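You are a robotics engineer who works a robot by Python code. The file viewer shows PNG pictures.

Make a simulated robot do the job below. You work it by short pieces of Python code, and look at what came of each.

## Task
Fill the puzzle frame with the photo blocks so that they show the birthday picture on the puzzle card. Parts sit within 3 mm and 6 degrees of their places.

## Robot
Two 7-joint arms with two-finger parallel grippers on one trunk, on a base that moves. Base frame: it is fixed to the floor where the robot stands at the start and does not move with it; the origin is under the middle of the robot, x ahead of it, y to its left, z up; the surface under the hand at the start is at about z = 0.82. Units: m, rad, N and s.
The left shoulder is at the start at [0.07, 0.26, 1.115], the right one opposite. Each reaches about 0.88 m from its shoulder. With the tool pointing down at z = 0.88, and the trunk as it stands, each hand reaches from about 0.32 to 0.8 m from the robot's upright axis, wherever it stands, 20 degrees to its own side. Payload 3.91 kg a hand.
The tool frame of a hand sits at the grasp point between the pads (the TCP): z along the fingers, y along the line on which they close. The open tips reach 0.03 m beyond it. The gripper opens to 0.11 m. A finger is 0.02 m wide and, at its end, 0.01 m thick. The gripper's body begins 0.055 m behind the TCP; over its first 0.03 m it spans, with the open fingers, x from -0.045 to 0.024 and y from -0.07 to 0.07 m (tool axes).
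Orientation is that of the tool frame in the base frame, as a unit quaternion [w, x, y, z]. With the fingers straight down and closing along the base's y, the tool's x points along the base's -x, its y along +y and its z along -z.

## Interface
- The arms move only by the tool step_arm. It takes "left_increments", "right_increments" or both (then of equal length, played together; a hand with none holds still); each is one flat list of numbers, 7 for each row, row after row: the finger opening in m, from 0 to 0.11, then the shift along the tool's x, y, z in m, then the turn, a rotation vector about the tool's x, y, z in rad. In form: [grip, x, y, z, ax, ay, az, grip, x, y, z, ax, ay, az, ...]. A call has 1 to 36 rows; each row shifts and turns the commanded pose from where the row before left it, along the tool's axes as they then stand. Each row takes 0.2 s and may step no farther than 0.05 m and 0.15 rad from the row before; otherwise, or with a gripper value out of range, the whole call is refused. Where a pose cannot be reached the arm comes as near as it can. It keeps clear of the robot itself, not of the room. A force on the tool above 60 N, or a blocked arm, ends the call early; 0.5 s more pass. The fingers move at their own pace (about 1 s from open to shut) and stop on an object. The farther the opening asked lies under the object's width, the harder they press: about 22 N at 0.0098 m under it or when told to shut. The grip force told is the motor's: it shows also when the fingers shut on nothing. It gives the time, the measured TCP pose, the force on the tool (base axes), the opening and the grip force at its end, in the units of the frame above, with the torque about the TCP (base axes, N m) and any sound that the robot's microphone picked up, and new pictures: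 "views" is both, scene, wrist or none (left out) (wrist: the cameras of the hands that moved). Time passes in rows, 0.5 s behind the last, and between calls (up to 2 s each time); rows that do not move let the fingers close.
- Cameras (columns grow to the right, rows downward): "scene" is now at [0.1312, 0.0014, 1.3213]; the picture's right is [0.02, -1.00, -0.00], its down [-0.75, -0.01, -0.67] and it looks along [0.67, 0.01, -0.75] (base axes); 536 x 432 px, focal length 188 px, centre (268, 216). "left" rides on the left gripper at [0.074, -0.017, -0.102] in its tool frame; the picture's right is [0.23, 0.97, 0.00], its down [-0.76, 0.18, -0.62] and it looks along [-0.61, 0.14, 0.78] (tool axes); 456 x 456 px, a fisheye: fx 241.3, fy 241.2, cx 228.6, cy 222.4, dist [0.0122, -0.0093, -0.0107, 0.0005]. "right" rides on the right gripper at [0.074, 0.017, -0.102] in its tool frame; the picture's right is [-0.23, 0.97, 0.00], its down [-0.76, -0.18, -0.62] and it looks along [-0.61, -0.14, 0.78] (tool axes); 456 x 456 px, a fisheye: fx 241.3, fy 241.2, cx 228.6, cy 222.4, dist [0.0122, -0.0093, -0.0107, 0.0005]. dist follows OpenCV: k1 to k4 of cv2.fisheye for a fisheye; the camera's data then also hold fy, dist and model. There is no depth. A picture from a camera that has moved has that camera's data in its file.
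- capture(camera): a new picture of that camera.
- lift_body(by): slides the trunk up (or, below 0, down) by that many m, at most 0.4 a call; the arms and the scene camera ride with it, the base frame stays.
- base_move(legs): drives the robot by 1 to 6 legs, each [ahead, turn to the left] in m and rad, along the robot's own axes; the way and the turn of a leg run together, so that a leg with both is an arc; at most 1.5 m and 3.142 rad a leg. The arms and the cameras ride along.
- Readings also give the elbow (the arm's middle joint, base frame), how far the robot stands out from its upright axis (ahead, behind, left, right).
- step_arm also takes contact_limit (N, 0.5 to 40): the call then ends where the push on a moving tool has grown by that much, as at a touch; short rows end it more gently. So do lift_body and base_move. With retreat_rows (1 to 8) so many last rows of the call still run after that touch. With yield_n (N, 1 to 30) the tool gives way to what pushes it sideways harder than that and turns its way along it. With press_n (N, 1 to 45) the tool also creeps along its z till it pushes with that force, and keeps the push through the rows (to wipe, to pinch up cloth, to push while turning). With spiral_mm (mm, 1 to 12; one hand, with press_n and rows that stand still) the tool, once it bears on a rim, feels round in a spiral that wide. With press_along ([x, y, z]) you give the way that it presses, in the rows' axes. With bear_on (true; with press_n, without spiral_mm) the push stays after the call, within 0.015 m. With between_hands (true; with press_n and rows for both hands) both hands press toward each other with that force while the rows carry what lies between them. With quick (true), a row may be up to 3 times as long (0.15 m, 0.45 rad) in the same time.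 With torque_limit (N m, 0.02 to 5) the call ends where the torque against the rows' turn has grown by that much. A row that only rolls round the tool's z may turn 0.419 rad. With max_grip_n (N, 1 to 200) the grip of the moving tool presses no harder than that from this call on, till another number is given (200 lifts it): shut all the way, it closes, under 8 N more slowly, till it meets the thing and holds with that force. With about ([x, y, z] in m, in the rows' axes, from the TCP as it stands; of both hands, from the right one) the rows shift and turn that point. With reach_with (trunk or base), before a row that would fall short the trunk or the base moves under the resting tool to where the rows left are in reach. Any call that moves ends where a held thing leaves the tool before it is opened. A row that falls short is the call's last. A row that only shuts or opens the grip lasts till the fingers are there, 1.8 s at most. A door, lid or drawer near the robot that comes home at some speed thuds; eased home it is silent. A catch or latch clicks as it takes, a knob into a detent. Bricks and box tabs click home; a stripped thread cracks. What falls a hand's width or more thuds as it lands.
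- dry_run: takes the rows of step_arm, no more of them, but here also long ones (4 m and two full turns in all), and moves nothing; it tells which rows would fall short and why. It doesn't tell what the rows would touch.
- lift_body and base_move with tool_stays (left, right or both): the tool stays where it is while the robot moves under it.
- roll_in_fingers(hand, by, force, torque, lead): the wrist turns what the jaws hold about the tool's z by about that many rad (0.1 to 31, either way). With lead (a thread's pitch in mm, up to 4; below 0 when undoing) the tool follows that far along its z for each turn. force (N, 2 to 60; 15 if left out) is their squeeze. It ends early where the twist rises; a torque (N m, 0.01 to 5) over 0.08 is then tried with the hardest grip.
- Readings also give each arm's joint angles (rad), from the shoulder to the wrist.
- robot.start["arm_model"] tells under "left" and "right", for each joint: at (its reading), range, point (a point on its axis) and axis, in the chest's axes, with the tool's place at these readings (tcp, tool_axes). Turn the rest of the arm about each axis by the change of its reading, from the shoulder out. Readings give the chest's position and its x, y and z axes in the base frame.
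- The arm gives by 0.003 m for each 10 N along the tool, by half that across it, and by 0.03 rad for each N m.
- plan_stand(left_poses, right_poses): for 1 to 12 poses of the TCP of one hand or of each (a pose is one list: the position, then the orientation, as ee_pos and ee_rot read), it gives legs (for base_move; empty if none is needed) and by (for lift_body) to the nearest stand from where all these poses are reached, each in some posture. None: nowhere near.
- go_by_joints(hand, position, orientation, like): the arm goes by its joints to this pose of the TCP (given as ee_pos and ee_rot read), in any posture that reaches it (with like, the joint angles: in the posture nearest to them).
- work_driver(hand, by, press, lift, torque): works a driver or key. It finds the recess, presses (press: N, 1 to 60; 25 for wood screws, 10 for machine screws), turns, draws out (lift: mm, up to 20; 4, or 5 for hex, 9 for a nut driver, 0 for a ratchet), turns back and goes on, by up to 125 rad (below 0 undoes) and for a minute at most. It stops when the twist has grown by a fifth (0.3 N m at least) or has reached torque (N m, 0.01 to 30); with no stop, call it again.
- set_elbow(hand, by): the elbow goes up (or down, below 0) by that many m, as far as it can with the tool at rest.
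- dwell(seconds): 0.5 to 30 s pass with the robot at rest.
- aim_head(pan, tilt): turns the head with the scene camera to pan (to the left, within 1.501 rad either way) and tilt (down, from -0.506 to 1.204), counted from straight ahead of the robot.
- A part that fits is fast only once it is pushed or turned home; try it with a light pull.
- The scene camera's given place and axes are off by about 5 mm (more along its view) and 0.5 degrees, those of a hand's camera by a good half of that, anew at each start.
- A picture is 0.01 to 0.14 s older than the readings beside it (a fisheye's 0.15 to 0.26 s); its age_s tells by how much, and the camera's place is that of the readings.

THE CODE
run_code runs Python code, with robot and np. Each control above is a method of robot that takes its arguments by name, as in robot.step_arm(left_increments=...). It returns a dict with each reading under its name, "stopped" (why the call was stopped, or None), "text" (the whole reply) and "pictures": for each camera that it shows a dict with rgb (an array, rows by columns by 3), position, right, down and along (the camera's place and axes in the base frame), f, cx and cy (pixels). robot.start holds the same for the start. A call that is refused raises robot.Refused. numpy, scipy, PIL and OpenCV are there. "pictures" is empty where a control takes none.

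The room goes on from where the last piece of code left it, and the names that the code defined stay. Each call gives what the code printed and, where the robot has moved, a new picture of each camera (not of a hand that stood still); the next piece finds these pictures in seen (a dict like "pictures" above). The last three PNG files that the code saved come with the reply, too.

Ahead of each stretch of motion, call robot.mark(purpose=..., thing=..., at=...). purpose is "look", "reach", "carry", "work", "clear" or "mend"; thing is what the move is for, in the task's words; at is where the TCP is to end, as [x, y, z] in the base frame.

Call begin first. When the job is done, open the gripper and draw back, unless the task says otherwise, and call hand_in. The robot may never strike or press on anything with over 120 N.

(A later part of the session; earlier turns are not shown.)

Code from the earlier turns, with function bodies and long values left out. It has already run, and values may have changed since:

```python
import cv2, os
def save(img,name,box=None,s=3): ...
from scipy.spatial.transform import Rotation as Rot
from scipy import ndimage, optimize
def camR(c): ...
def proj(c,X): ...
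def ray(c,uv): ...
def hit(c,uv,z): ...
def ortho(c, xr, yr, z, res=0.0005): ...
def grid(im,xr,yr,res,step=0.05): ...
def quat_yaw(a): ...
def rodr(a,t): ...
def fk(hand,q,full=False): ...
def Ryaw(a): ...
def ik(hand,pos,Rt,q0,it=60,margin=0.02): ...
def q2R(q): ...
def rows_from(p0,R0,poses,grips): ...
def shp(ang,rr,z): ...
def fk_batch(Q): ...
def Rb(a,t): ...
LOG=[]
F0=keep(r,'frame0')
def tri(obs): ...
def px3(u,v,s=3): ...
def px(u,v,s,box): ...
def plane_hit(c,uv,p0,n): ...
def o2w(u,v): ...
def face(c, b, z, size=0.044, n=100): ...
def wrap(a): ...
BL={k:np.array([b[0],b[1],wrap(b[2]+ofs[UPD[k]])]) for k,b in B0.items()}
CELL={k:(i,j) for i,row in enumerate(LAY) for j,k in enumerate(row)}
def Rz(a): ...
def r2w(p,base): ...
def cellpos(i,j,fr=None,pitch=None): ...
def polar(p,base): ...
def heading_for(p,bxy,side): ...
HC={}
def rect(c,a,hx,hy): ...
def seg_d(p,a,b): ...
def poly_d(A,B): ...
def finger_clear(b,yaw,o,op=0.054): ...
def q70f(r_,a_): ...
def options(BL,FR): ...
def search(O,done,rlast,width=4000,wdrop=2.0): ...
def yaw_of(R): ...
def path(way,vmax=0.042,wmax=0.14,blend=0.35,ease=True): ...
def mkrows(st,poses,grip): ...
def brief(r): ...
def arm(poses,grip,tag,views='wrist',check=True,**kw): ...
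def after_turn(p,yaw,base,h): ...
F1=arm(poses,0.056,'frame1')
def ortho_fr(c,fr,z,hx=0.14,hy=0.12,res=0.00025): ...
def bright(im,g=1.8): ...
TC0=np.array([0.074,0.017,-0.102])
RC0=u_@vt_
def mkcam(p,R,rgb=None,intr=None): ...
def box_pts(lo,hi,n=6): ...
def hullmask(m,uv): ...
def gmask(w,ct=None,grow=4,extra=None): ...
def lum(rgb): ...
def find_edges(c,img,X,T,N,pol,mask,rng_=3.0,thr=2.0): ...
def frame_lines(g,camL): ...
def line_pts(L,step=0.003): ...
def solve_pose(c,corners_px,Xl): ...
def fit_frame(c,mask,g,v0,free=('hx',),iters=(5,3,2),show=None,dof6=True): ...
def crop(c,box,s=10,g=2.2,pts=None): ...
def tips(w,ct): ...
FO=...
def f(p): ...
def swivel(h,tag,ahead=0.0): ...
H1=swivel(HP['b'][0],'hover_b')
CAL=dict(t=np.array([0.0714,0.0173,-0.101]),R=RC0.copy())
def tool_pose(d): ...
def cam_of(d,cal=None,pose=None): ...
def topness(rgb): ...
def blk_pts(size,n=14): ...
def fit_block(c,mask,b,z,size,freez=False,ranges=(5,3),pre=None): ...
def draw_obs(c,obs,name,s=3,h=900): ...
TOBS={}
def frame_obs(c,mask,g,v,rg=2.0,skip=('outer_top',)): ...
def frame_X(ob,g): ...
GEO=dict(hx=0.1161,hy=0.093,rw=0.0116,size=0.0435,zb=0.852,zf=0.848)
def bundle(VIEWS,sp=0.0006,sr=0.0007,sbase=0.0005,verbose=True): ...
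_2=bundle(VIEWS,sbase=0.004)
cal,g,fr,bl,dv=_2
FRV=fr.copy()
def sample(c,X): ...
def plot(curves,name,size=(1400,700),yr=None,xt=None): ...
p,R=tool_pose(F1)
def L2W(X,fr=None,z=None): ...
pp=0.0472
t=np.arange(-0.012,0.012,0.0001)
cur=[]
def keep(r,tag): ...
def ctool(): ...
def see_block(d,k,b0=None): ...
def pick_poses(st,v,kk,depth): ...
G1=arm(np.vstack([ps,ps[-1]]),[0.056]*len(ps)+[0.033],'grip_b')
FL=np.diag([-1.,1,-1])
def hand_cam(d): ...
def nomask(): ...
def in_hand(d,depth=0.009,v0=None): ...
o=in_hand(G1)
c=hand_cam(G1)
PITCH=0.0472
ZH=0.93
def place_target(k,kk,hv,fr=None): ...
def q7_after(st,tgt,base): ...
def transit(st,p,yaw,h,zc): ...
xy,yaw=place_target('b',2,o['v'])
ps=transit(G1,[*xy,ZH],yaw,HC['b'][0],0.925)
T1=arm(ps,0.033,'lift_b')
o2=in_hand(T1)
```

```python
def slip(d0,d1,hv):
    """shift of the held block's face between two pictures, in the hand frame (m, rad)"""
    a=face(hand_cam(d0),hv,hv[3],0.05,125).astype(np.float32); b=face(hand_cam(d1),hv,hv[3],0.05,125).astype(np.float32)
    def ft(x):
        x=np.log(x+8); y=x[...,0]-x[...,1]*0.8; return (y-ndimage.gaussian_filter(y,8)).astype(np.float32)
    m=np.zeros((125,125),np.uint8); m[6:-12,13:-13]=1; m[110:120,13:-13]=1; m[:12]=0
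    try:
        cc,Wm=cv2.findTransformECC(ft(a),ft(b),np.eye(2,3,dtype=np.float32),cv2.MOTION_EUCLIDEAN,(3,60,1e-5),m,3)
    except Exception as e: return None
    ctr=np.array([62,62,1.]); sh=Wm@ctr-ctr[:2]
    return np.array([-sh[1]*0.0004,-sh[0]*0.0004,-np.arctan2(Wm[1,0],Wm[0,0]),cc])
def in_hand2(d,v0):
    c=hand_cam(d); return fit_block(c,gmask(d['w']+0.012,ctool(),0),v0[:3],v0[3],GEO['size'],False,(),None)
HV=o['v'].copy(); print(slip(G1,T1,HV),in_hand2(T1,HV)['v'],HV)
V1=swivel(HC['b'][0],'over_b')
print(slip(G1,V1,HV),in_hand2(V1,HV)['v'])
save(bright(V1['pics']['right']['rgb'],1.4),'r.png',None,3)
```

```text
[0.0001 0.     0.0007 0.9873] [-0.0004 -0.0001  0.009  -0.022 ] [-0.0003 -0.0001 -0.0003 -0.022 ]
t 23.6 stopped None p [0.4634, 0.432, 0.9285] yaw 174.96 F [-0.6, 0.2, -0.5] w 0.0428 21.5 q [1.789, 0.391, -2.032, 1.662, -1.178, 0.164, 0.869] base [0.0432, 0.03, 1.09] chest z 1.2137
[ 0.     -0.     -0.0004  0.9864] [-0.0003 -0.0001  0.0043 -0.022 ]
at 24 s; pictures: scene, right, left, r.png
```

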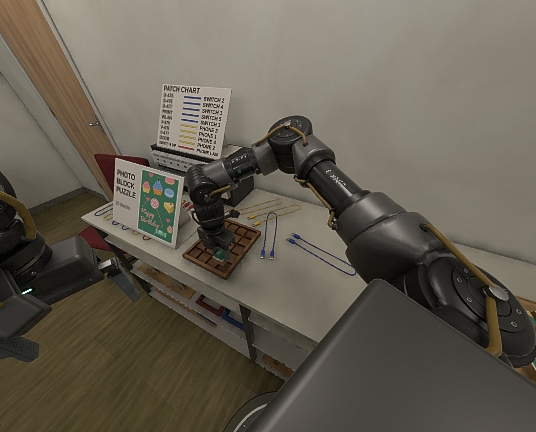

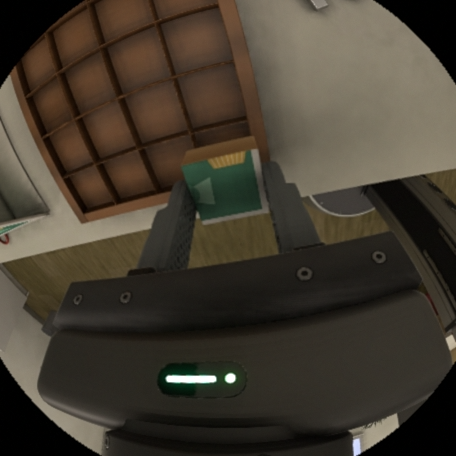

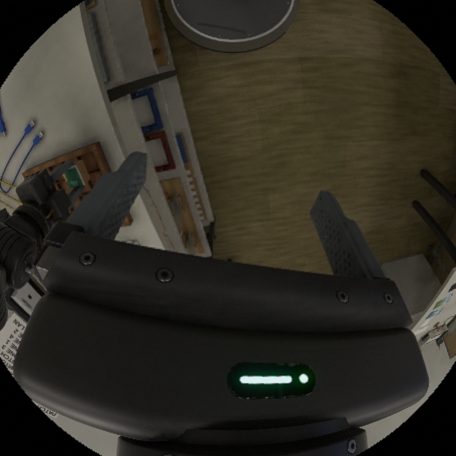

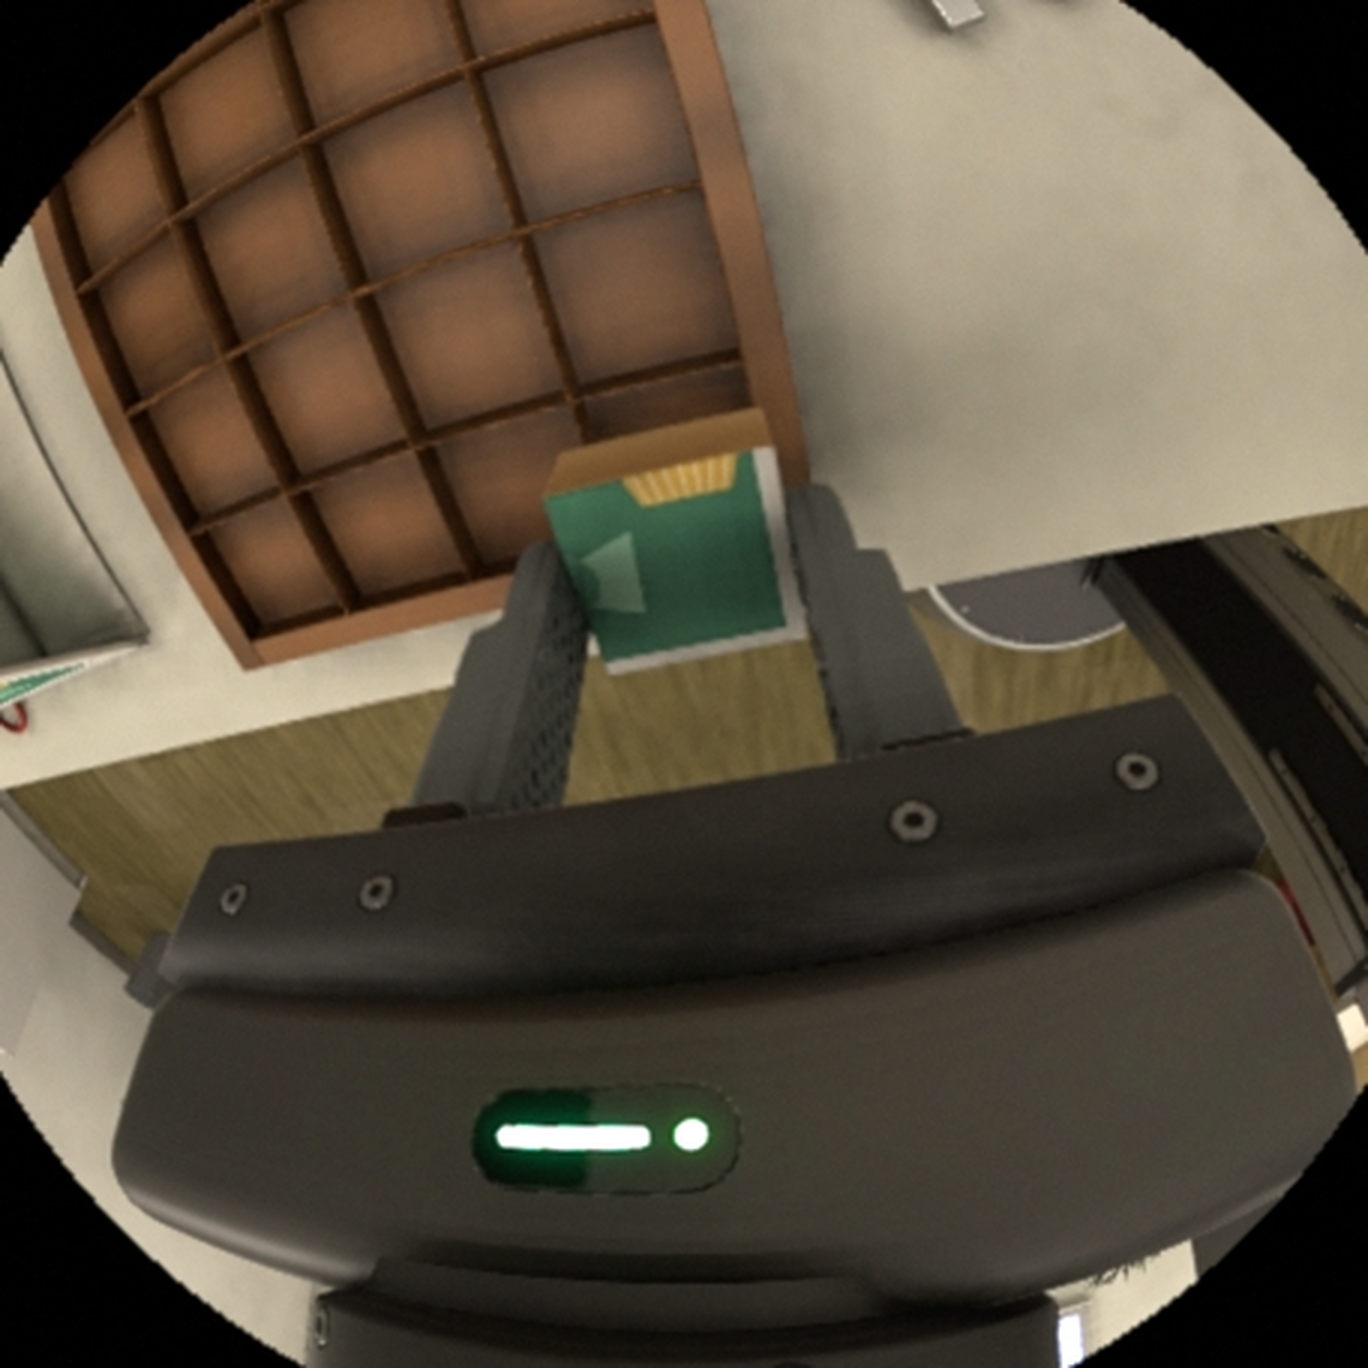

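```python
BH=0.0235; PD=0.0105; PLACED={}
def frame_lines(g,camL):
    hx,hy,rw=g['hx'],g['hy'],g['rw']; Ls=[]
    for ax,h,ho in ((0,hx,hy),(1,hy,hx)):
        for sg in (1,-1):
            if sg*camL[ax]<h+rw-0.003: Ls.append(('outer',ax,sg*(h+rw),0,ho+rw-0.004,sg,1))
            elif sg*camL[ax]>h+rw+0.04: Ls.append(('outer_top',ax,sg*(h+rw),0,ho+rw-0.004,sg,-1))
            Ls.append(('inner' if sg*camL[ax]<h-0.03 else 'inner_near',ax,sg*h,0,ho-0.003,sg,1))
        for m in ((-1.5,-0.5,0.5,1.5) if ax==0 else (-1,0,1)):
            dd=m*PITCH-camL[ax]
            if abs(dd)>0.035: Ls.append(('crest',ax,m*PITCH,0,ho-0.003,int(np.sign(dd)),1,m))
    return Ls
def frame_obs(c,mask,g,fr,z,rg=2.0):
    img=lum(c['rgb']); R=Rz(fr[2]); o=np.array([fr[0],fr[1],z]); camL=R.T@(c['position']-o); out=[]
    for L in frame_lines(g,camL):
        X,T,N=line_pts(L[:7]); t=X[:,1-L[1]]
        if L[0] in('crest','inner','inner_near'):
            ph=(t/PITCH+(0.5 if L[1]==1 else 0))%1; kp=(ph>0.2)&(ph<0.8); X,T,N=X[kp],T[kp],N[kp]
        e,n,ok,G=find_edges(c,img,X@R.T+o,T@R.T,N@R.T,L[6],mask,rg,2.5)
        kind={'outer':1,'outer_top':1,'inner':0,'inner_near':0,'crest':2}[L[0]]
        for x,a,b in zip(X[ok],e[ok],n[ok]): out.append([L[1],L[5] if kind<2 else L[7],kind,x[1-L[1]],*a,*b,L[5]])
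    return np.array(out,float)
def frame_X(ob,g):
    ax=ob[:,0]==0; c0=np.where(ob[:,2]==2,ob[:,1]*g['pitch']+ob[:,8]*g['co'],ob[:,1]*(np.where(ax,g['hx'],g['hy'])+(ob[:,2]==1)*g['rw']))
    return np.column_stack([np.where(ax,c0,ob[:,3]),np.where(ax,ob[:,3],c0),np.zeros(len(ob))])
GEO['pitch']=0.0472; GEO['co']=0.0
def held_box(hv):
    X=box_pts((-GEO['size']/2,-GEO['size']/2,-BH),(GEO['size']/2,GEO['size']/2,0),4)@Rz(hv[2]).T+np.array([hv[0],hv[1],hv[3]]); return X@FL
def scene_mask(d,c,fr,z,hv,grow=3):
    m=gmask(d['w'],ctool(),3,None if hv is None else held_box(hv)); m2=np.zeros((456,456),np.uint8)
    for k in PLACED:
        xy=cellpos(*CELL[k],fr,PITCH); h=GEO['size']/2+0.0005
        hullmask(m2,proj(c,box_pts((-h,-h,0),(h,h,BH-PD),4)@Rz(fr[2]).T+np.array([xy[0],xy[1],z])))
    return m|(cv2.dilate(m2,np.ones((2*grow+1,2*grow+1),np.uint8))>0)
def see_frame(d,hv=None,fr0=None,z0=None,ranges=(6,4,2,1.5),show=None):
    c=cam_of(d); v=np.array([*(FRV if fr0 is None else fr0),GEO['zf'] if z0 is None else z0])
    for it,rg in enumerate(ranges):
        m=scene_mask(d,c,v[:3],v[3],hv,int(min(rg,4))+1); ob=frame_obs(c,m,GEO,v[:3],v[3],rg); X=frame_X(ob,GEO)
        def f(p):
            return np.append(((proj(c,X@Rz(p[2]).T+np.array([p[0],p[1],p[3]]))-ob[:,4:6])*ob[:,6:8]).sum(1),0.3*(p[3]-GEO['zf'])/0.001)
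        so=optimize.least_squares(f,v,loss='cauchy',f_scale=1.0 if it==0 else 0.3,x_scale=1e-3); v=so.x
    r=so.fun[:-1]; sd=np.sqrt(np.diag(np.linalg.inv(so.jac.T@so.jac)))*0.25
    lines={}
    for key in sorted({tuple(x) for x in ob[:,:3].tolist()}):
        s=(ob[:,:3]==key).all(1); lines['%s%s%+g'%('xy'[int(key[0])],'ioc'[int(key[2])],key[1])]=(int(s.sum()),round(float(np.median(r[s])),2))
    if show: draw_obs(c,[dict(e=ob[:,4:6])],show,2,560)
    return dict(fr=v[:3],z=v[3],fo=ob,rms=float(np.sqrt(np.mean(np.minimum(r**2,1)))),sd=sd*1000,lines=lines)
fo=see_frame(V1,HV,show='a.png'); print({k:v for k,v in fo.items() if k!='fo'})
for d in (F0,F1):
    x=see_frame(d); print(d['tag'],{k:v for k,v in x.items() if k!='fo'}); d['ff']=x
V1['ff']=fo
print(V1['p'],V1['pe'],V1['R'][:,2],place_target('b',2,HV,fo['fr']),yaw_of(V1['R']))
```

```text
{'fr': array([ 0.563 ,  0.4955, -0.0934]), 'z': np.float64(0.8445546268266817), 'rms': 0.361001258535268, 'sd': array([0.0483, 0.035 , 0.4548, 0.05  ]), 'lines': {'xc-1.5': (36, 0.21), 'xi-1': (18, -0.29), 'xo-1': (30, 0.06), 'xc+0.5': (29, 1.06), 'yi-1': (18, -0.57), 'yo-1': (38, -0.0), 'yc-1': (20, -0.07), 'yc+0': (35, -0.16), 'yi+1': (30, -0.11), 'yo+1': (54, 0.04), 'yc+1': (32, 0.11)}}
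frame0 {'fr': array([ 0.5629,  0.4969, -0.0906]), 'z': np.float64(0.844248722899914), 'rms': 0.2794059683498106, 'sd': array([0.0731, 0.0415, 0.4585, 0.1277]), 'lines': {'xc-1.5': (36, -0.48), 'xi-1': (36, -0.09), 'xc-0.5': (36, -0.06), 'xc+0.5': (36, 0.2), 'xi+1': (34, 0.02), 'xo+1': (59, -0.08), 'xc+1.5': (36, 0.23), 'yi-1': (45, -0.09), 'yo-1': (83, -0.06), 'yc-1': (43, -0.64), 'yc+0': (45, -0.33), 'yi+1': (37, -0.08), 'yo+1': (69, 0.04), 'yc+1': (44, 0.13)}}
frame1 {'fr': array([ 0.5639,  0.4975, -0.0899]), 'z': np.float64(0.8456184263724887), 'rms': 0.21184752798922252, 'sd': array([0.0263, 0.0265, 0.292 , 0.0575]), 'lines': {'xc-1.5': (7, 0.15), 'xi-1': (5, 0.02), 'xo-1': (6, -0.02), 'xc-0.5': (23, 0.2), 'xc+0.5': (31, 0.12), 'xi+1': (36, 0.01), 'xo+1': (67, 0.08), 'xc+1.5': (22, 0.1), 'yi-1': (45, -0.09), 'yo-1': (83, -0.01), 'yc-1': (18, 0.2), 'yc+0': (35, -0.17), 'yi+1': (16, -0.19), 'yo+1': (19, -0.05), 'yc+1': (21, 0.05)}}
[0.4635 0.4319 0.9288] [0.4634 0.432  0.9285] [-0.0003  0.0024 -1.    ] (array([0.4621, 0.4337]), np.float64(3.0485632491022336)) 3.050538183716843
at 24 s; pictures: a.png
```

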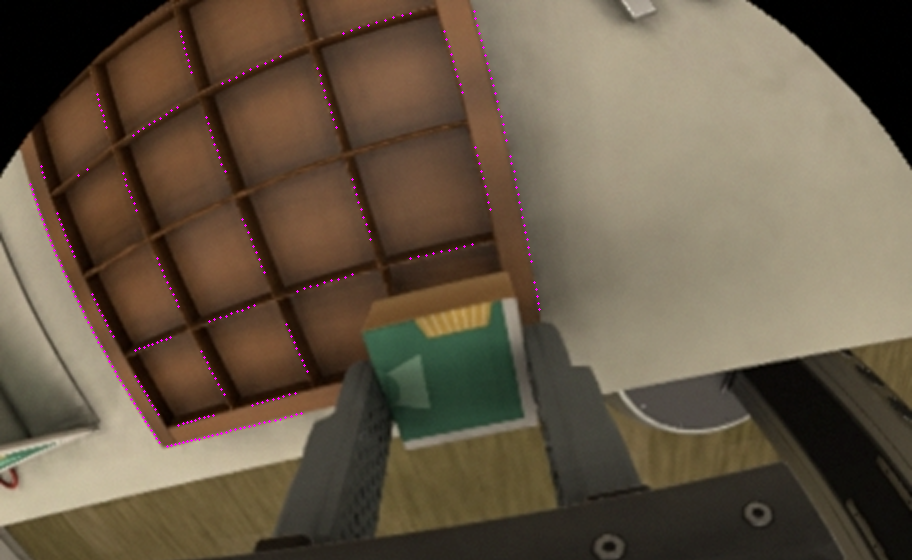

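```python
c=cam_of(V1)
im=ortho_fr(c,fo['fr'],fo['z'],0.125,0.11,0.0002)
im=bright(im,2.0)
for m in (-2.5,-1.5,-0.5,0.5,1.5):
    y=int(round((0.125-m*PITCH)/0.0002)); 
    for x in range(0,1100,60): cv2.line(im,(x,y),(x+8,y),(0,255,255),1)
for m in (-2,-1,0,1,2):
    x=int(round((0.11-m*PITCH)/0.0002))
    for y in range(0,1250,60): cv2.line(im,(x,y),(x,y+8),(0,255,255),1)
save(im[350:],'o.png',None,1.3)
print('cam local',Rz(-fo['fr'][2])@(c['position']-np.array([*fo['fr'][:2],fo['z']])))
cur=[]; t=np.arange(-0.008,0.008,0.0001)
for x0,yr_ in ((-0.5*pp,(-0.085,-0.055)),(0.5*pp,(-0.085,-0.055)),(-1.5*pp,(-0.085,-0.055)),(-0.5*pp,(-0.035,-0.01)),(0.5*pp,(-0.035,-0.01)),(-1.5*pp,(0.01,0.035))):
    ys=np.linspace(*yr_,40); X=np.stack(np.broadcast_arrays((x0+t)[:,None],ys[None,:],0.),-1); cur.append((t*1000,sample(c,L2W(X,fo['fr'],fo['z']))[...,0].mean(1)))
plot(cur,'a.png',(1400,450),xt=1)
cur=[]
for y0,xr_ in ((-pp,(-0.015,0.015)),(-pp,(-0.06,-0.035)),(0,(-0.015,0.015)),(pp,(-0.015,0.015)),(-GEO['hy'],(-0.015,0.015)),(-GEO['hy']-GEO['rw'],(-0.015,0.015))):
    xs=np.linspace(*xr_,40); X=np.stack(np.broadcast_arrays(xs[None,:],(y0+t)[:,None],0.),-1); cur.append((t*1000,sample(c,L2W(X,fo['fr'],fo['z']))[...,0].mean(1)))
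plot(cur,'b.png',(1400,450),xt=1)
```

```text
cam local [-0.0224 -0.0901  0.184 ]
at 24 s; pictures: o.png, a.png, b.png
```

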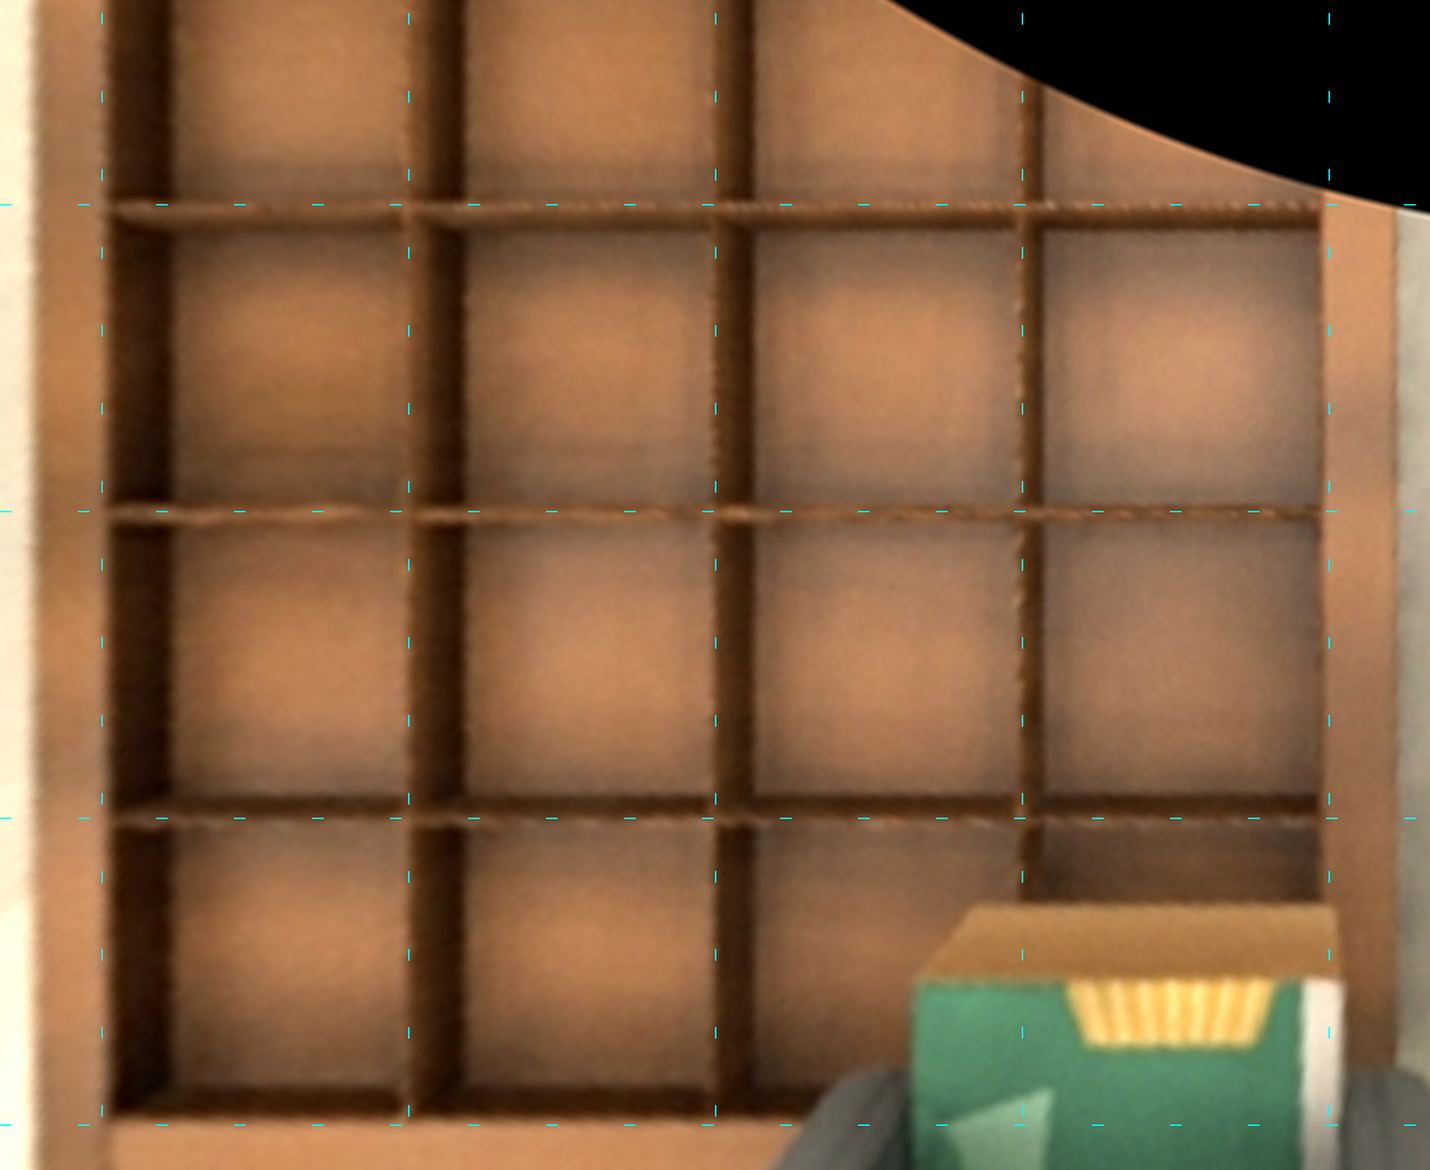

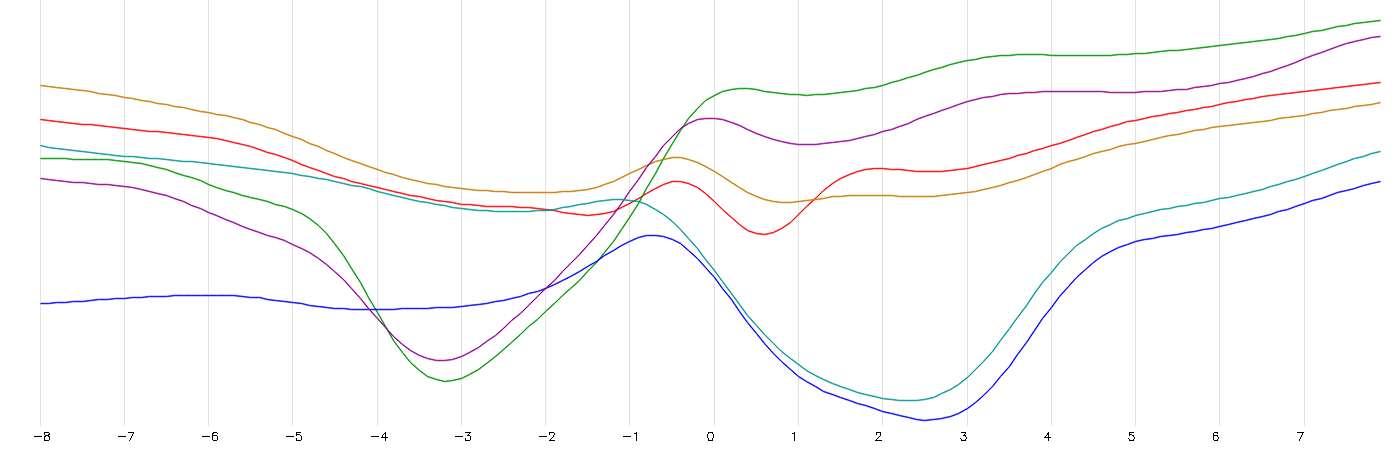

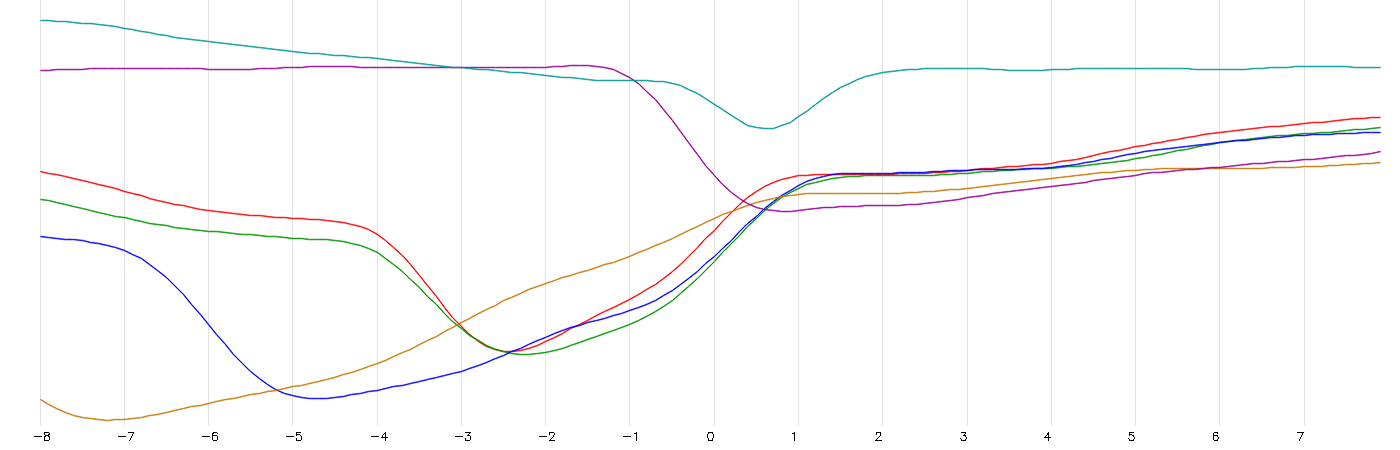

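```python
GEO['dt']=0.002; GEO['pd']=0.0105
def frame_obs(c,mask,g,fr,z,rg=2.0):
    img=lum(c['rgb']); R=Rz(fr[2]); o=np.array([fr[0],fr[1],z]); camL=R.T@(c['position']-o); specs=[]
    for ax,h,ho in ((0,g['hx'],g['hy']),(1,g['hy'],g['hx'])):
        for sg in (1,-1):
            if sg*camL[ax]<h+g['rw']-0.003: specs.append((ax,sg,1,sg,1,ho+g['rw']-0.004))
            elif sg*camL[ax]>h+g['rw']+0.04: specs.append((ax,sg,1,sg,-1,ho+g['rw']-0.004))
            specs.append((ax,sg,0,sg,1,ho-0.003))
            if sg*camL[ax]<h-0.05: specs.append((ax,sg,4,sg,-1,ho-0.003))
        for m in ((-1.5,-0.5,0.5,1.5) if ax==0 else (-1,0,1)):
            dd=m*g['pitch']-camL[ax]
            if abs(dd)>0.035: specs+=[(ax,m,2,np.sign(dd),1,ho-0.003),(ax,m,3,np.sign(dd),-1,ho-0.003)]
    out=[]
    for ax,m,kind,sg,pol,ho in specs:
        t=np.arange(-ho,ho,0.003)
        if kind!=1:
            ph=(t/g['pitch']+(0.5 if ax==1 else 0))%1; kp=(ph>0.15)&(ph<0.85)
            if kind>=3:
                sh=(camL[1-ax]-t)*g['pd']/camL[2]; ph2=((t+sh)/g['pitch']+(0.5 if ax==1 else 0))%1; kp&=(ph2>0.12)&(ph2<0.88)&(np.abs(ph2-ph)<0.5)
            t=t[kp]
        ob=np.zeros((len(t),9)); ob[:,0]=ax; ob[:,1]=m; ob[:,2]=kind; ob[:,3]=t; ob[:,8]=sg; X=frame_X(ob,g)
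        T=np.zeros_like(X); T[:,1-ax]=1; N=np.zeros_like(X); N[:,ax]=sg
        e,n,ok,G=find_edges(c,img,X@R.T+o,T@R.T,N@R.T,pol,mask,rg,2.5); ob[:,4:6]=e; ob[:,6:8]=n; out.append(ob[ok])
    return np.vstack(out)
def frame_X(ob,g):
    ax=ob[:,0]==0; kd=ob[:,2]; h=np.where(ax,g['hx'],g['hy'])
    c0=np.select([kd==2,kd==3],[ob[:,1]*g['pitch']+ob[:,8]*g['co'],ob[:,1]*g['pitch']-ob[:,8]*g['dt']/2],ob[:,1]*(h+(kd==1)*g['rw']))
    return np.column_stack([np.where(ax,c0,ob[:,3]),np.where(ax,ob[:,3],c0),np.where(kd>=3,-g['pd'],0.)])
def fw(ob): return np.where(ob[:,2]==2,0.4,1.0)
def see_frame(d,hv=None,fr0=None,z0=None,ranges=(6,4,2,1.5),show=None,near=None):
    c=cam_of(d); v=np.array([*(FRV if fr0 is None else fr0),GEO['zf'] if z0 is None else z0])
    for it,rg in enumerate(ranges):
        m=scene_mask(d,c,v[:3],v[3],hv,int(min(rg,4))+1); ob=frame_obs(c,m,GEO,v[:3],v[3],rg); X=frame_X(ob,GEO); w=fw(ob)
        if near is not None and it>1: w=w/np.sqrt(1+(np.linalg.norm(X[:,:2]-np.array([(2-near[0])*PITCH,(1.5-near[1])*PITCH]),axis=1)/0.09)**2)
        def f(p):
            return np.append(w*((proj(c,X@Rz(p[2]).T+np.array([p[0],p[1],p[3]]))-ob[:,4:6])*ob[:,6:8]).sum(1),0.5*(p[3]-GEO['zf'])/0.001)
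        so=optimize.least_squares(f,v,loss='cauchy',f_scale=1.0 if it==0 else 0.3,x_scale=1e-3); v=so.x
    r=so.fun[:-1]/w; sd=np.sqrt(np.diag(np.linalg.inv(so.jac.T@so.jac)))*0.25
    lines={}
    for key in sorted({tuple(x) for x in ob[:,:3].tolist()}):
        s=(ob[:,:3]==key).all(1); lines['%s%s%+g'%('xy'[int(key[0])],'iocfb'[int(key[2])],key[1])]=(int(s.sum()),round(float(np.median(r[s])),2))
    if show: draw_obs(c,[dict(e=ob[:,4:6])],show,2,560)
    return dict(fr=v[:3],z=v[3],fo=ob,rms=float(np.sqrt(np.mean(np.minimum(r**2,1)))),sd=sd*1000,lines=lines)
def bundle(VIEWS,sp=0.0006,sr=0.0007,sbase=0.001,verbose=True):
    bk=sorted({k for v in VIEWS for k in v.get('bo',{})}); nv=len(VIEWS); stands=sorted({v['stand'] for v in VIEWS}); fgs=sorted({v.get('fg',0) for v in VIEWS if 'fo' in v})
    b0=[next(v['bo'][k]['v'][:3] for v in VIEWS if k in v.get('bo',{})) for k in bk]
    gk=list(GEO); parts=[CAL['t'],Rot.from_matrix(CAL['R']@RC0.T).as_rotvec(),[GEO[k] for k in gk],np.tile(FRV,len(fgs)),[0.0008,0.0096],np.zeros(6*nv),np.zeros(3*len(stands)),np.ravel(b0)]
    x0=np.concatenate(parts); cut=np.cumsum([len(p) for p in parts])[:-1]; TP=[tool_pose(v['d']) for v in VIEWS]
    def unpack(x):
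        a=np.split(x,cut); return dict(t=a[0],R=Rot.from_rotvec(a[1]).as_matrix()@RC0),dict(zip(gk,a[2])),a[3].reshape(-1,3),a[4],a[5].reshape(-1,6),a[6].reshape(-1,3),dict(zip(bk,a[7].reshape(-1,3)))
    def f(x):
        cal,g,frs,fg,dv,ds,bl=unpack(x); out=[]
        for v,(p,R),e6 in zip(VIEWS,TP,dv):
            s3=ds[stands.index(v['stand'])]; c0=np.array([0.04,0.035,0]); Rs=Rz(s3[2])
            c=cam_of(v['d'],cal,(Rs@(p-c0)+c0+e6[:3]+np.array([s3[0],s3[1],0]),Rs@Rot.from_rotvec(e6[3:]).as_matrix()@R))
            if 'fo' in v:
                fr=frs[fgs.index(v.get('fg',0))]; ob=v['fo']; out.append(fw(ob)*((proj(c,frame_X(ob,g)@Rz(fr[2]).T+np.array([fr[0],fr[1],g['zf']]))-ob[:,4:6])*ob[:,6:8]).sum(1)/0.8)
            for k,o in v.get('bo',{}).items():
                b=bl[k]; out.append(((proj(c,(o['U']*g['size'])@Rz(b[2]).T+np.array([b[0],b[1],g['zb']]))-o['e'])*o['n']).sum(1)/0.6)
        ct=mkcam(cal['t'],cal['R'])
        out+=[(proj(ct,np.array([sx*fg[1],sy*(w/2+fg[0]),0.03]))-uv)/0.7 for w,sy,sx,uv in FO]
        out+=[(x[:3]-TC0)/0.004,x[3:6]/0.006,(dv[:,:3]/sp).ravel(),(dv[:,3:]/sr).ravel(),(ds/sbase).ravel()]
        return np.concatenate(out)
    so=optimize.least_squares(f,x0,loss='soft_l1',f_scale=1.5,x_scale=0.001,max_nfev=25)
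    cal,g,frs,fg,dv,ds,bl=unpack(so.x); sd=np.sqrt(np.diag(np.linalg.inv(so.jac.T@so.jac)))
    if verbose:
        print('cost',so.cost,'cal',so.x[:6],'+-',sd[:6]*1000); print({k:round(float(v),5) for k,v in g.items()}); print('frame',frs,'fingers',fg); print('view rms',np.sqrt((dv**2).mean(0))*1000,'stand rms',np.sqrt((ds**2).mean(0))*1000)
    return cal,g,frs,bl,dv
def tray_obs(d,keys,hv=None):
    c=cam_of(d); m=gmask(d['w'],ctool(),3,None if hv is None else held_box(hv)); pre=(topness(c['rgb']),ndimage.gaussian_filter(c['rgb'].astype(float),(0.4,0.4,0))); out={}
    for k in keys:
        if np.linalg.norm(BL[k][:2]-c['position'][:2])>0.3: continue
        o=fit_block(c,m,BL[k],GEO['zb'],GEO['size'],True,(6,3),pre)
        if o and min(o['sides'])>=6 and o['rms']<0.33 and abs(o['v'][3]-GEO['zb'])<0.005 and np.linalg.norm(o['v'][:2]-BL[k][:2])<0.006: out[k]=o
    return out
VIEWS=[dict(d=F0,fo=see_frame(F0)['fo'],stand=1),dict(d=F1,fo=see_frame(F1)['fo'],stand=1),dict(d=LOG[0],bo=TOBS['start'],stand=0),dict(d=H1,bo=TOBS['hover_b'],stand=2),
       dict(d=G1,bo=tray_obs(G1,[k for k in BL if k!='b'],HV),stand=2),dict(d=V1,fo=see_frame(V1,HV)['fo'],stand=3)]
print(list(VIEWS[4]['bo']))
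cal,g,frs,bl,dv=bundle(VIEWS); CAL.update(cal); GEO.update(g); FRV=frs[0].copy(); PITCH=GEO['pitch']; PD=GEO['pd']
HV=in_hand(G1)['v']; print('held',HV,in_hand(G1)['v6'])
fo=see_frame(V1,HV,near=CELL['b'],show='a.png'); print({k:v for k,v in fo.items() if k!='fo'})
print(V1['p'],place_target('b',2,HV,fo['fr']),yaw_of(V1['R']))
```

```text
['c', 'i']
cost 141.16735515598938 cal [ 0.0714  0.0175 -0.1008 -0.0013 -0.0006  0.0046] +- [0.6986 0.3648 1.1979 0.9459 1.1135 2.9201]
{'hx': 0.11716, 'hy': 0.09369, 'rw': 0.01169, 'size': 0.04368, 'zb': 0.85102, 'zf': 0.84521, 'pitch': 0.04718, 'co': -0.0001, 'dt': 0.00265, 'pd': 0.0105}
frame [[ 0.5634  0.4965 -0.0897]] fingers [0.0008 0.0096]
view rms [0.2621 0.5991 0.5323 0.2479 0.1647 0.2643] stand rms [0.3533 0.3561 0.8552]
held [-0.0006 -0.      0.0015 -0.0214] [-0.0002 -0.0001 -0.0224 -0.0093 -0.0237  0.0037]
{'fr': array([ 0.5632,  0.4958, -0.0914]), 'z': np.float64(0.8450282796294186), 'rms': 0.26998844473568256, 'sd': array([0.0368, 0.0372, 0.4485, 0.0621]), 'lines': {'xc-1.5': (44, 0.27), 'xf-1.5': (39, -0.07), 'xi-1': (22, -0.05), 'xo-1': (30, 0.17), 'xb-1': (18, 0.09), 'xc+0.5': (44, 0.61), 'xf+0.5': (38, 0.08), 'yi-1': (24, -0.36), 'yo-1': (40, -0.01), 'yc-1': (26, 0.05), 'yf-1': (25, -0.05), 'yc+0': (42, -0.28), 'yf+0': (43, -0.06), 'yi+1': (37, -0.04), 'yo+1': (55, 0.02), 'yc+1': (36, -0.08), 'yf+1': (41, -0.01), 'yb+1': (38, 0.07)}}
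[0.4635 0.4319 0.9288] (array([0.4621, 0.434 ]), np.float64(3.048714724137149)) 3.050538183716843
at 24 s; pictures: a.png
```

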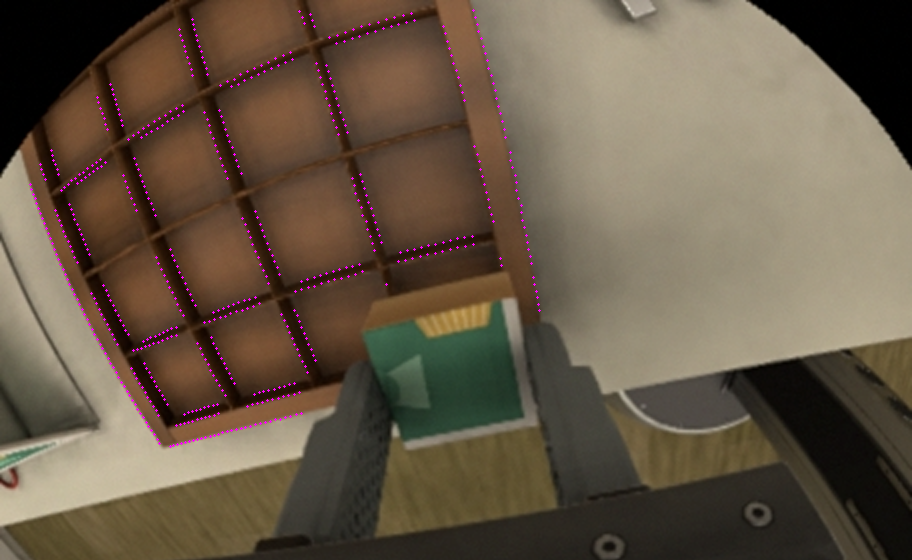

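```python
def bias(k):
    i,j=CELL[k]; return Rz(FRV[2])[:2,:2]@np.array([0.0002*((i==4)-(i==0)),0.0002*((j==3)-(j==0))])
def offset(d,k,kk,hv,fo):
    """where the held block's bottom is relative to its pocket, in the frame's axes (mm, mm, deg), and its height over the rim"""
    Rh=d['R']@FL; bot=d['p']+Rh@np.array([hv[0],hv[1],hv[3]-BH]); e=bot[:2]-cellpos(*CELL[k],fo['fr'],PITCH)-bias(k)
    return e,wrap(yaw_of(d['R'])+hv[2]-fo['fr'][2]-kk*np.pi/2),bot[2]-fo['z']
def goal(d,k,kk,hv,fo,h):
    xy,yaw=place_target(k,kk,hv,fo['fr']); y0=yaw_of(d['R'])
    return np.array([*(xy+bias(k)),fo['z']+h+BH-hv[3],y0+wrap(yaw-y0)])
def lower(d,k,kk,hv,fo,h,grip,tag):
    g=goal(d,k,kk,hv,fo,h); s=np.append(d['p'],yaw_of(d['R']))
    ps=np.array([s+(g-s)*np.array([a,a,b,a]) for a,b in ((0.5,0.25),(0.9,0.65),(1,0.9),(1,1))])
    return arm(ps,grip,tag)
V2=lower(V1,'b',2,HV,fo,0.004,0.033,'pre_b')
fo2=see_frame(V2,HV,fo['fr'],near=CELL['b'],show='a.png'); print({k:v for k,v in fo2.items() if k!='fo'})
e,a,h=offset(V2,'b',2,HV,fo2); print('offset mm',e*1000,'deg',np.degrees(a),'height',h,'tilt',V2['R'][:2,2],'slip',slip(G1,V2,HV))
def outline(d,k,hv,fo,name):
    c=cam_of(d); xy=cellpos(*CELL[k],fo['fr'],PITCH); U=blk_pts(1.0,10)[0]
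    pk=proj(c,(U*PITCH)@Rz(fo['fr'][2]).T+np.array([*xy,fo['z']]))
    bt=proj(hand_cam(d),(U*GEO['size'])@Rz(hv[2]).T+np.array([hv[0],hv[1],hv[3]-BH]))
    box=(160,110,300,240); im=crop(dict(rgb=c['rgb']),box,7,2.0,pk)
    for q in bt: cv2.circle(im,(int((q[0]-box[0]+0.5)*7),int((q[1]-box[1]+0.5)*7)),2,(0,255,255),-1)
    save(im,name,None,1)
outline(V2,'b',HV,fo2,'b.png')
```

```text
t 25.2 stopped None p [0.4623, 0.4325, 0.8942] yaw 174.84 F [1.1, 0.2, 0.5] w 0.0428 21.9 q [1.719, 0.377, -2.047, 1.621, -1.143, 0.115, 0.85] base [0.0432, 0.03, 1.09] chest z 1.2137
    right joints allow a turn about the tool's z of : [2.269, -4.014]
{'fr': array([ 0.5634,  0.4961, -0.0888]), 'z': np.float64(0.8431226520253821), 'rms': 0.2958925741296766, 'sd': array([0.0339, 0.0346, 0.4648, 0.0523]), 'lines': {'xc-1.5': (36, 0.23), 'xf-1.5': (38, -0.06), 'xi-1': (22, -0.1), 'xo-1': (30, 0.07), 'xb-1': (17, 0.16), 'xc+0.5': (31, 0.7), 'xf+0.5': (33, 0.13), 'yi-1': (21, -0.53), 'yo-1': (33, 0.09), 'yc-1': (22, 0.13), 'yf-1': (22, -0.01), 'yc+0': (36, -0.23), 'yf+0': (36, 0.03), 'yi+1': (33, -0.19), 'yo+1': (42, -0.11), 'yc+1': (33, -0.14), 'yf+1': (34, 0.0), 'yb+1': (32, 0.05)}}
offset mm [ 0.6633 -0.4492] deg 0.06791965629685955 height 0.005002965859235653 tilt [0.0019 0.0033] slip [ 0.     -0.     -0.0001  0.9879]
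at 25 s; pictures: scene, right, a.png, b.png
```

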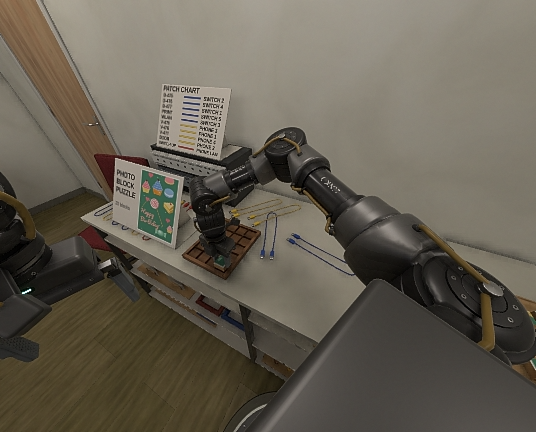

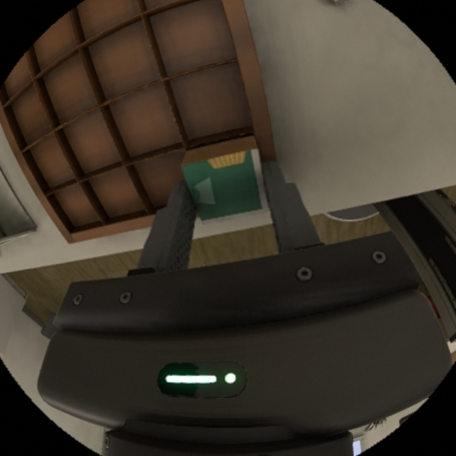

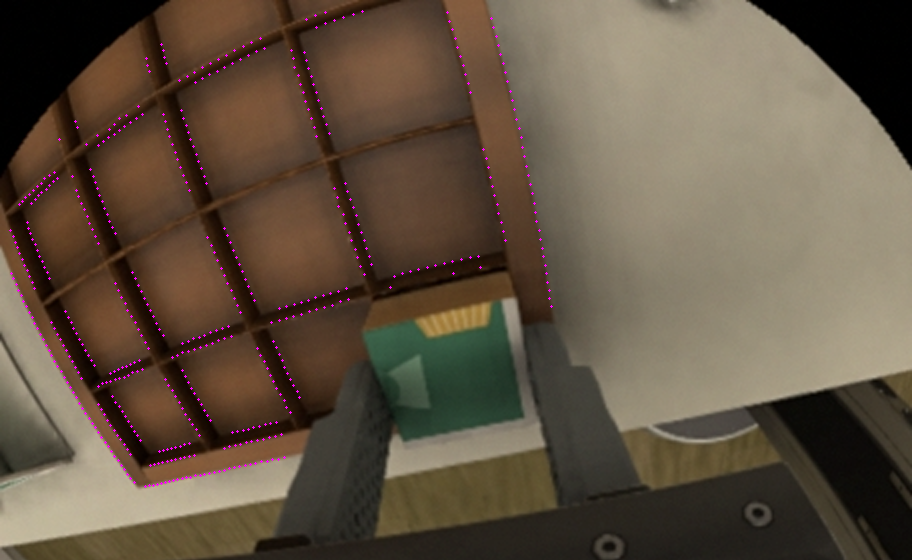

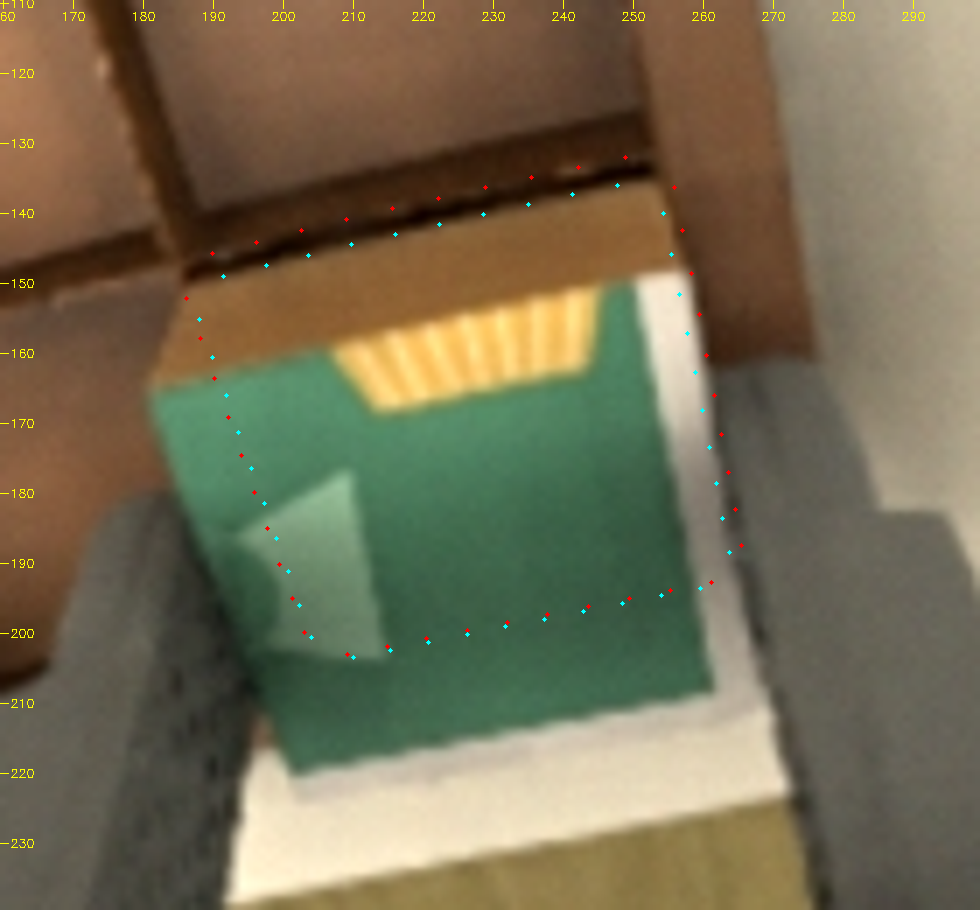

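```python
def refresh(d):
    r=robot.capture(camera='right'); d['pics']=dict(d['pics']); d['pics']['right']=r['pictures']['right']; d['p'],d['R']=tool_pose(d); return r
old=V2['pics']['right']; print(old['position'],old['age_s'],seen['right']['position'],seen['right']['age_s'])
r=refresh(V2); print(r['text'][:600]); print(V2['pics']['right']['position'])
fo2=see_frame(V2,HV,fo['fr'],near=CELL['b']); print({k:v for k,v in fo2.items() if k not in('fo','lines')})
e,a,h=offset(V2,'b',2,HV,fo2); print('offset mm',e*1000,'deg',np.degrees(a),'height',h,'tilt',V2['R'][:2,2])
```

```text
[0.5353 0.4098 0.9951] 0.158 [0.5353 0.4098 0.9951] 0.158
taken
[0.5353 0.4098 0.9951]
{'fr': array([ 0.5634,  0.4962, -0.0887]), 'z': np.float64(0.8431274289554351), 'rms': 0.28564252703893517, 'sd': array([0.034 , 0.0344, 0.4651, 0.0521])}
offset mm [ 0.6525 -0.4496] deg 0.06683560608622009 height 0.004998188929182579 tilt [0.0019 0.0033]
at 25 s; pictures: none, as the robot has not moved
```

```python
def insert(d,k,kk,hv,fo,h_end,grip,tag,lim=4.0):
    s=np.append(d['p'],yaw_of(d['R'])); g=goal(d,k,kk,hv,fo,h_end); z=s[2]-0.001; ps=[[g[0],g[1],z,g[3]]]
    n=int(np.ceil((z-g[2])/0.0035))
    for t in np.linspace(0,1,n+1)[1:]: ps.append([g[0],g[1],z+(g[2]-z)*t,g[3]])
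    return arm(np.array(ps),grip,tag,contact_limit=lim)
V3=insert(V2,'b',2,HV,fo2,-PD,0.033,'in_b')
print(V3['r']['text'])
fo3=see_frame(V3,HV,fo2['fr'],near=CELL['b']); print({k:v for k,v in fo3.items() if k not in('fo','lines')})
e,a,h=offset(V3,'b',2,HV,fo3); print('offset mm',e*1000,'deg',np.degrees(a),'height',h,'tilt',V3['R'][:2,2],'slip',slip(G1,V3,HV))
outline(V3,'b',HV,fo3,'b.png')
```

```text
t 26.8 stopped None p [0.4615, 0.4346, 0.8773] yaw 174.96 F [0.5, -1.3, -0.3] w 0.0428 22.1 q [1.689, 0.367, -2.054, 1.599, -1.129, 0.098, 0.838] base [0.0431, 0.03, 1.09] chest z 1.2137
    right joints allow a turn about the tool's z of : [2.269, -4.014]
time: 26.8
left_ee_pos: [0.145, 0.4065, 1.165]
left_ee_rot: [0.0, -0.519, 0.855, 0.0]
left_contact_force: [0.3, -0.6, 0.5]
left_ft_torque: [0.01, -0.03, 0.01]
left_grip_width: 0.11
left_grip_force: 0.1
left_joint angles: [2.152, 0.251, -1.471, 2.115, -1.463, 0.606, -2.786]
left_elbow: [-0.0744, 0.5203, 1.4222]
right_ee_pos: [0.4615, 0.4346, 0.8773]
right_ee_rot: [0.0, 0.999, -0.044, 0.001]
right_contact_force: [0.5, -1.3, -0.3]
right_ft_torque: [0.0, 0.0, 0.03]
right_grip_width: 0.0428
right_grip_force: 22.1
right_joint angles: [1.689, 0.367, -2.054, 1.599, -1.129, 0.098, 0.838]
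right_elbow: [0.5678, 0.25, 1.2424]
right joints allow a turn about the tool's z of: [2.269, -4.014]
trunk travel left (down, up): [-0.723, 0.217]
robot x, y, heading: [0.0431, 0.03, 1.09]
stands out: [0.609, 0.284, 0.39, 0.449]
chest position: [0.0419, 0.0335, 1.2137]
chest axes: [[0.4599, 0.888, 0.0001], [-0.888, 0.4599, 0.0001], [0.0, -0.0001, 1.0]]
head pan, tilt: [-0.7, 0.7]
{'fr': array([ 0.5626,  0.4968, -0.0901]), 'z': np.float64(0.8445421869351368), 'rms': 0.2760616490704745, 'sd': array([0.0349, 0.0381, 0.489 , 0.0537])}
offset mm [-0.6409  0.1843] deg 0.1668513691752065 height -0.009986842525808282 tilt [0.001  0.0019] slip [-0.     -0.     -0.0005  0.9865]
at 27 s; pictures: scene, right, b.png
```

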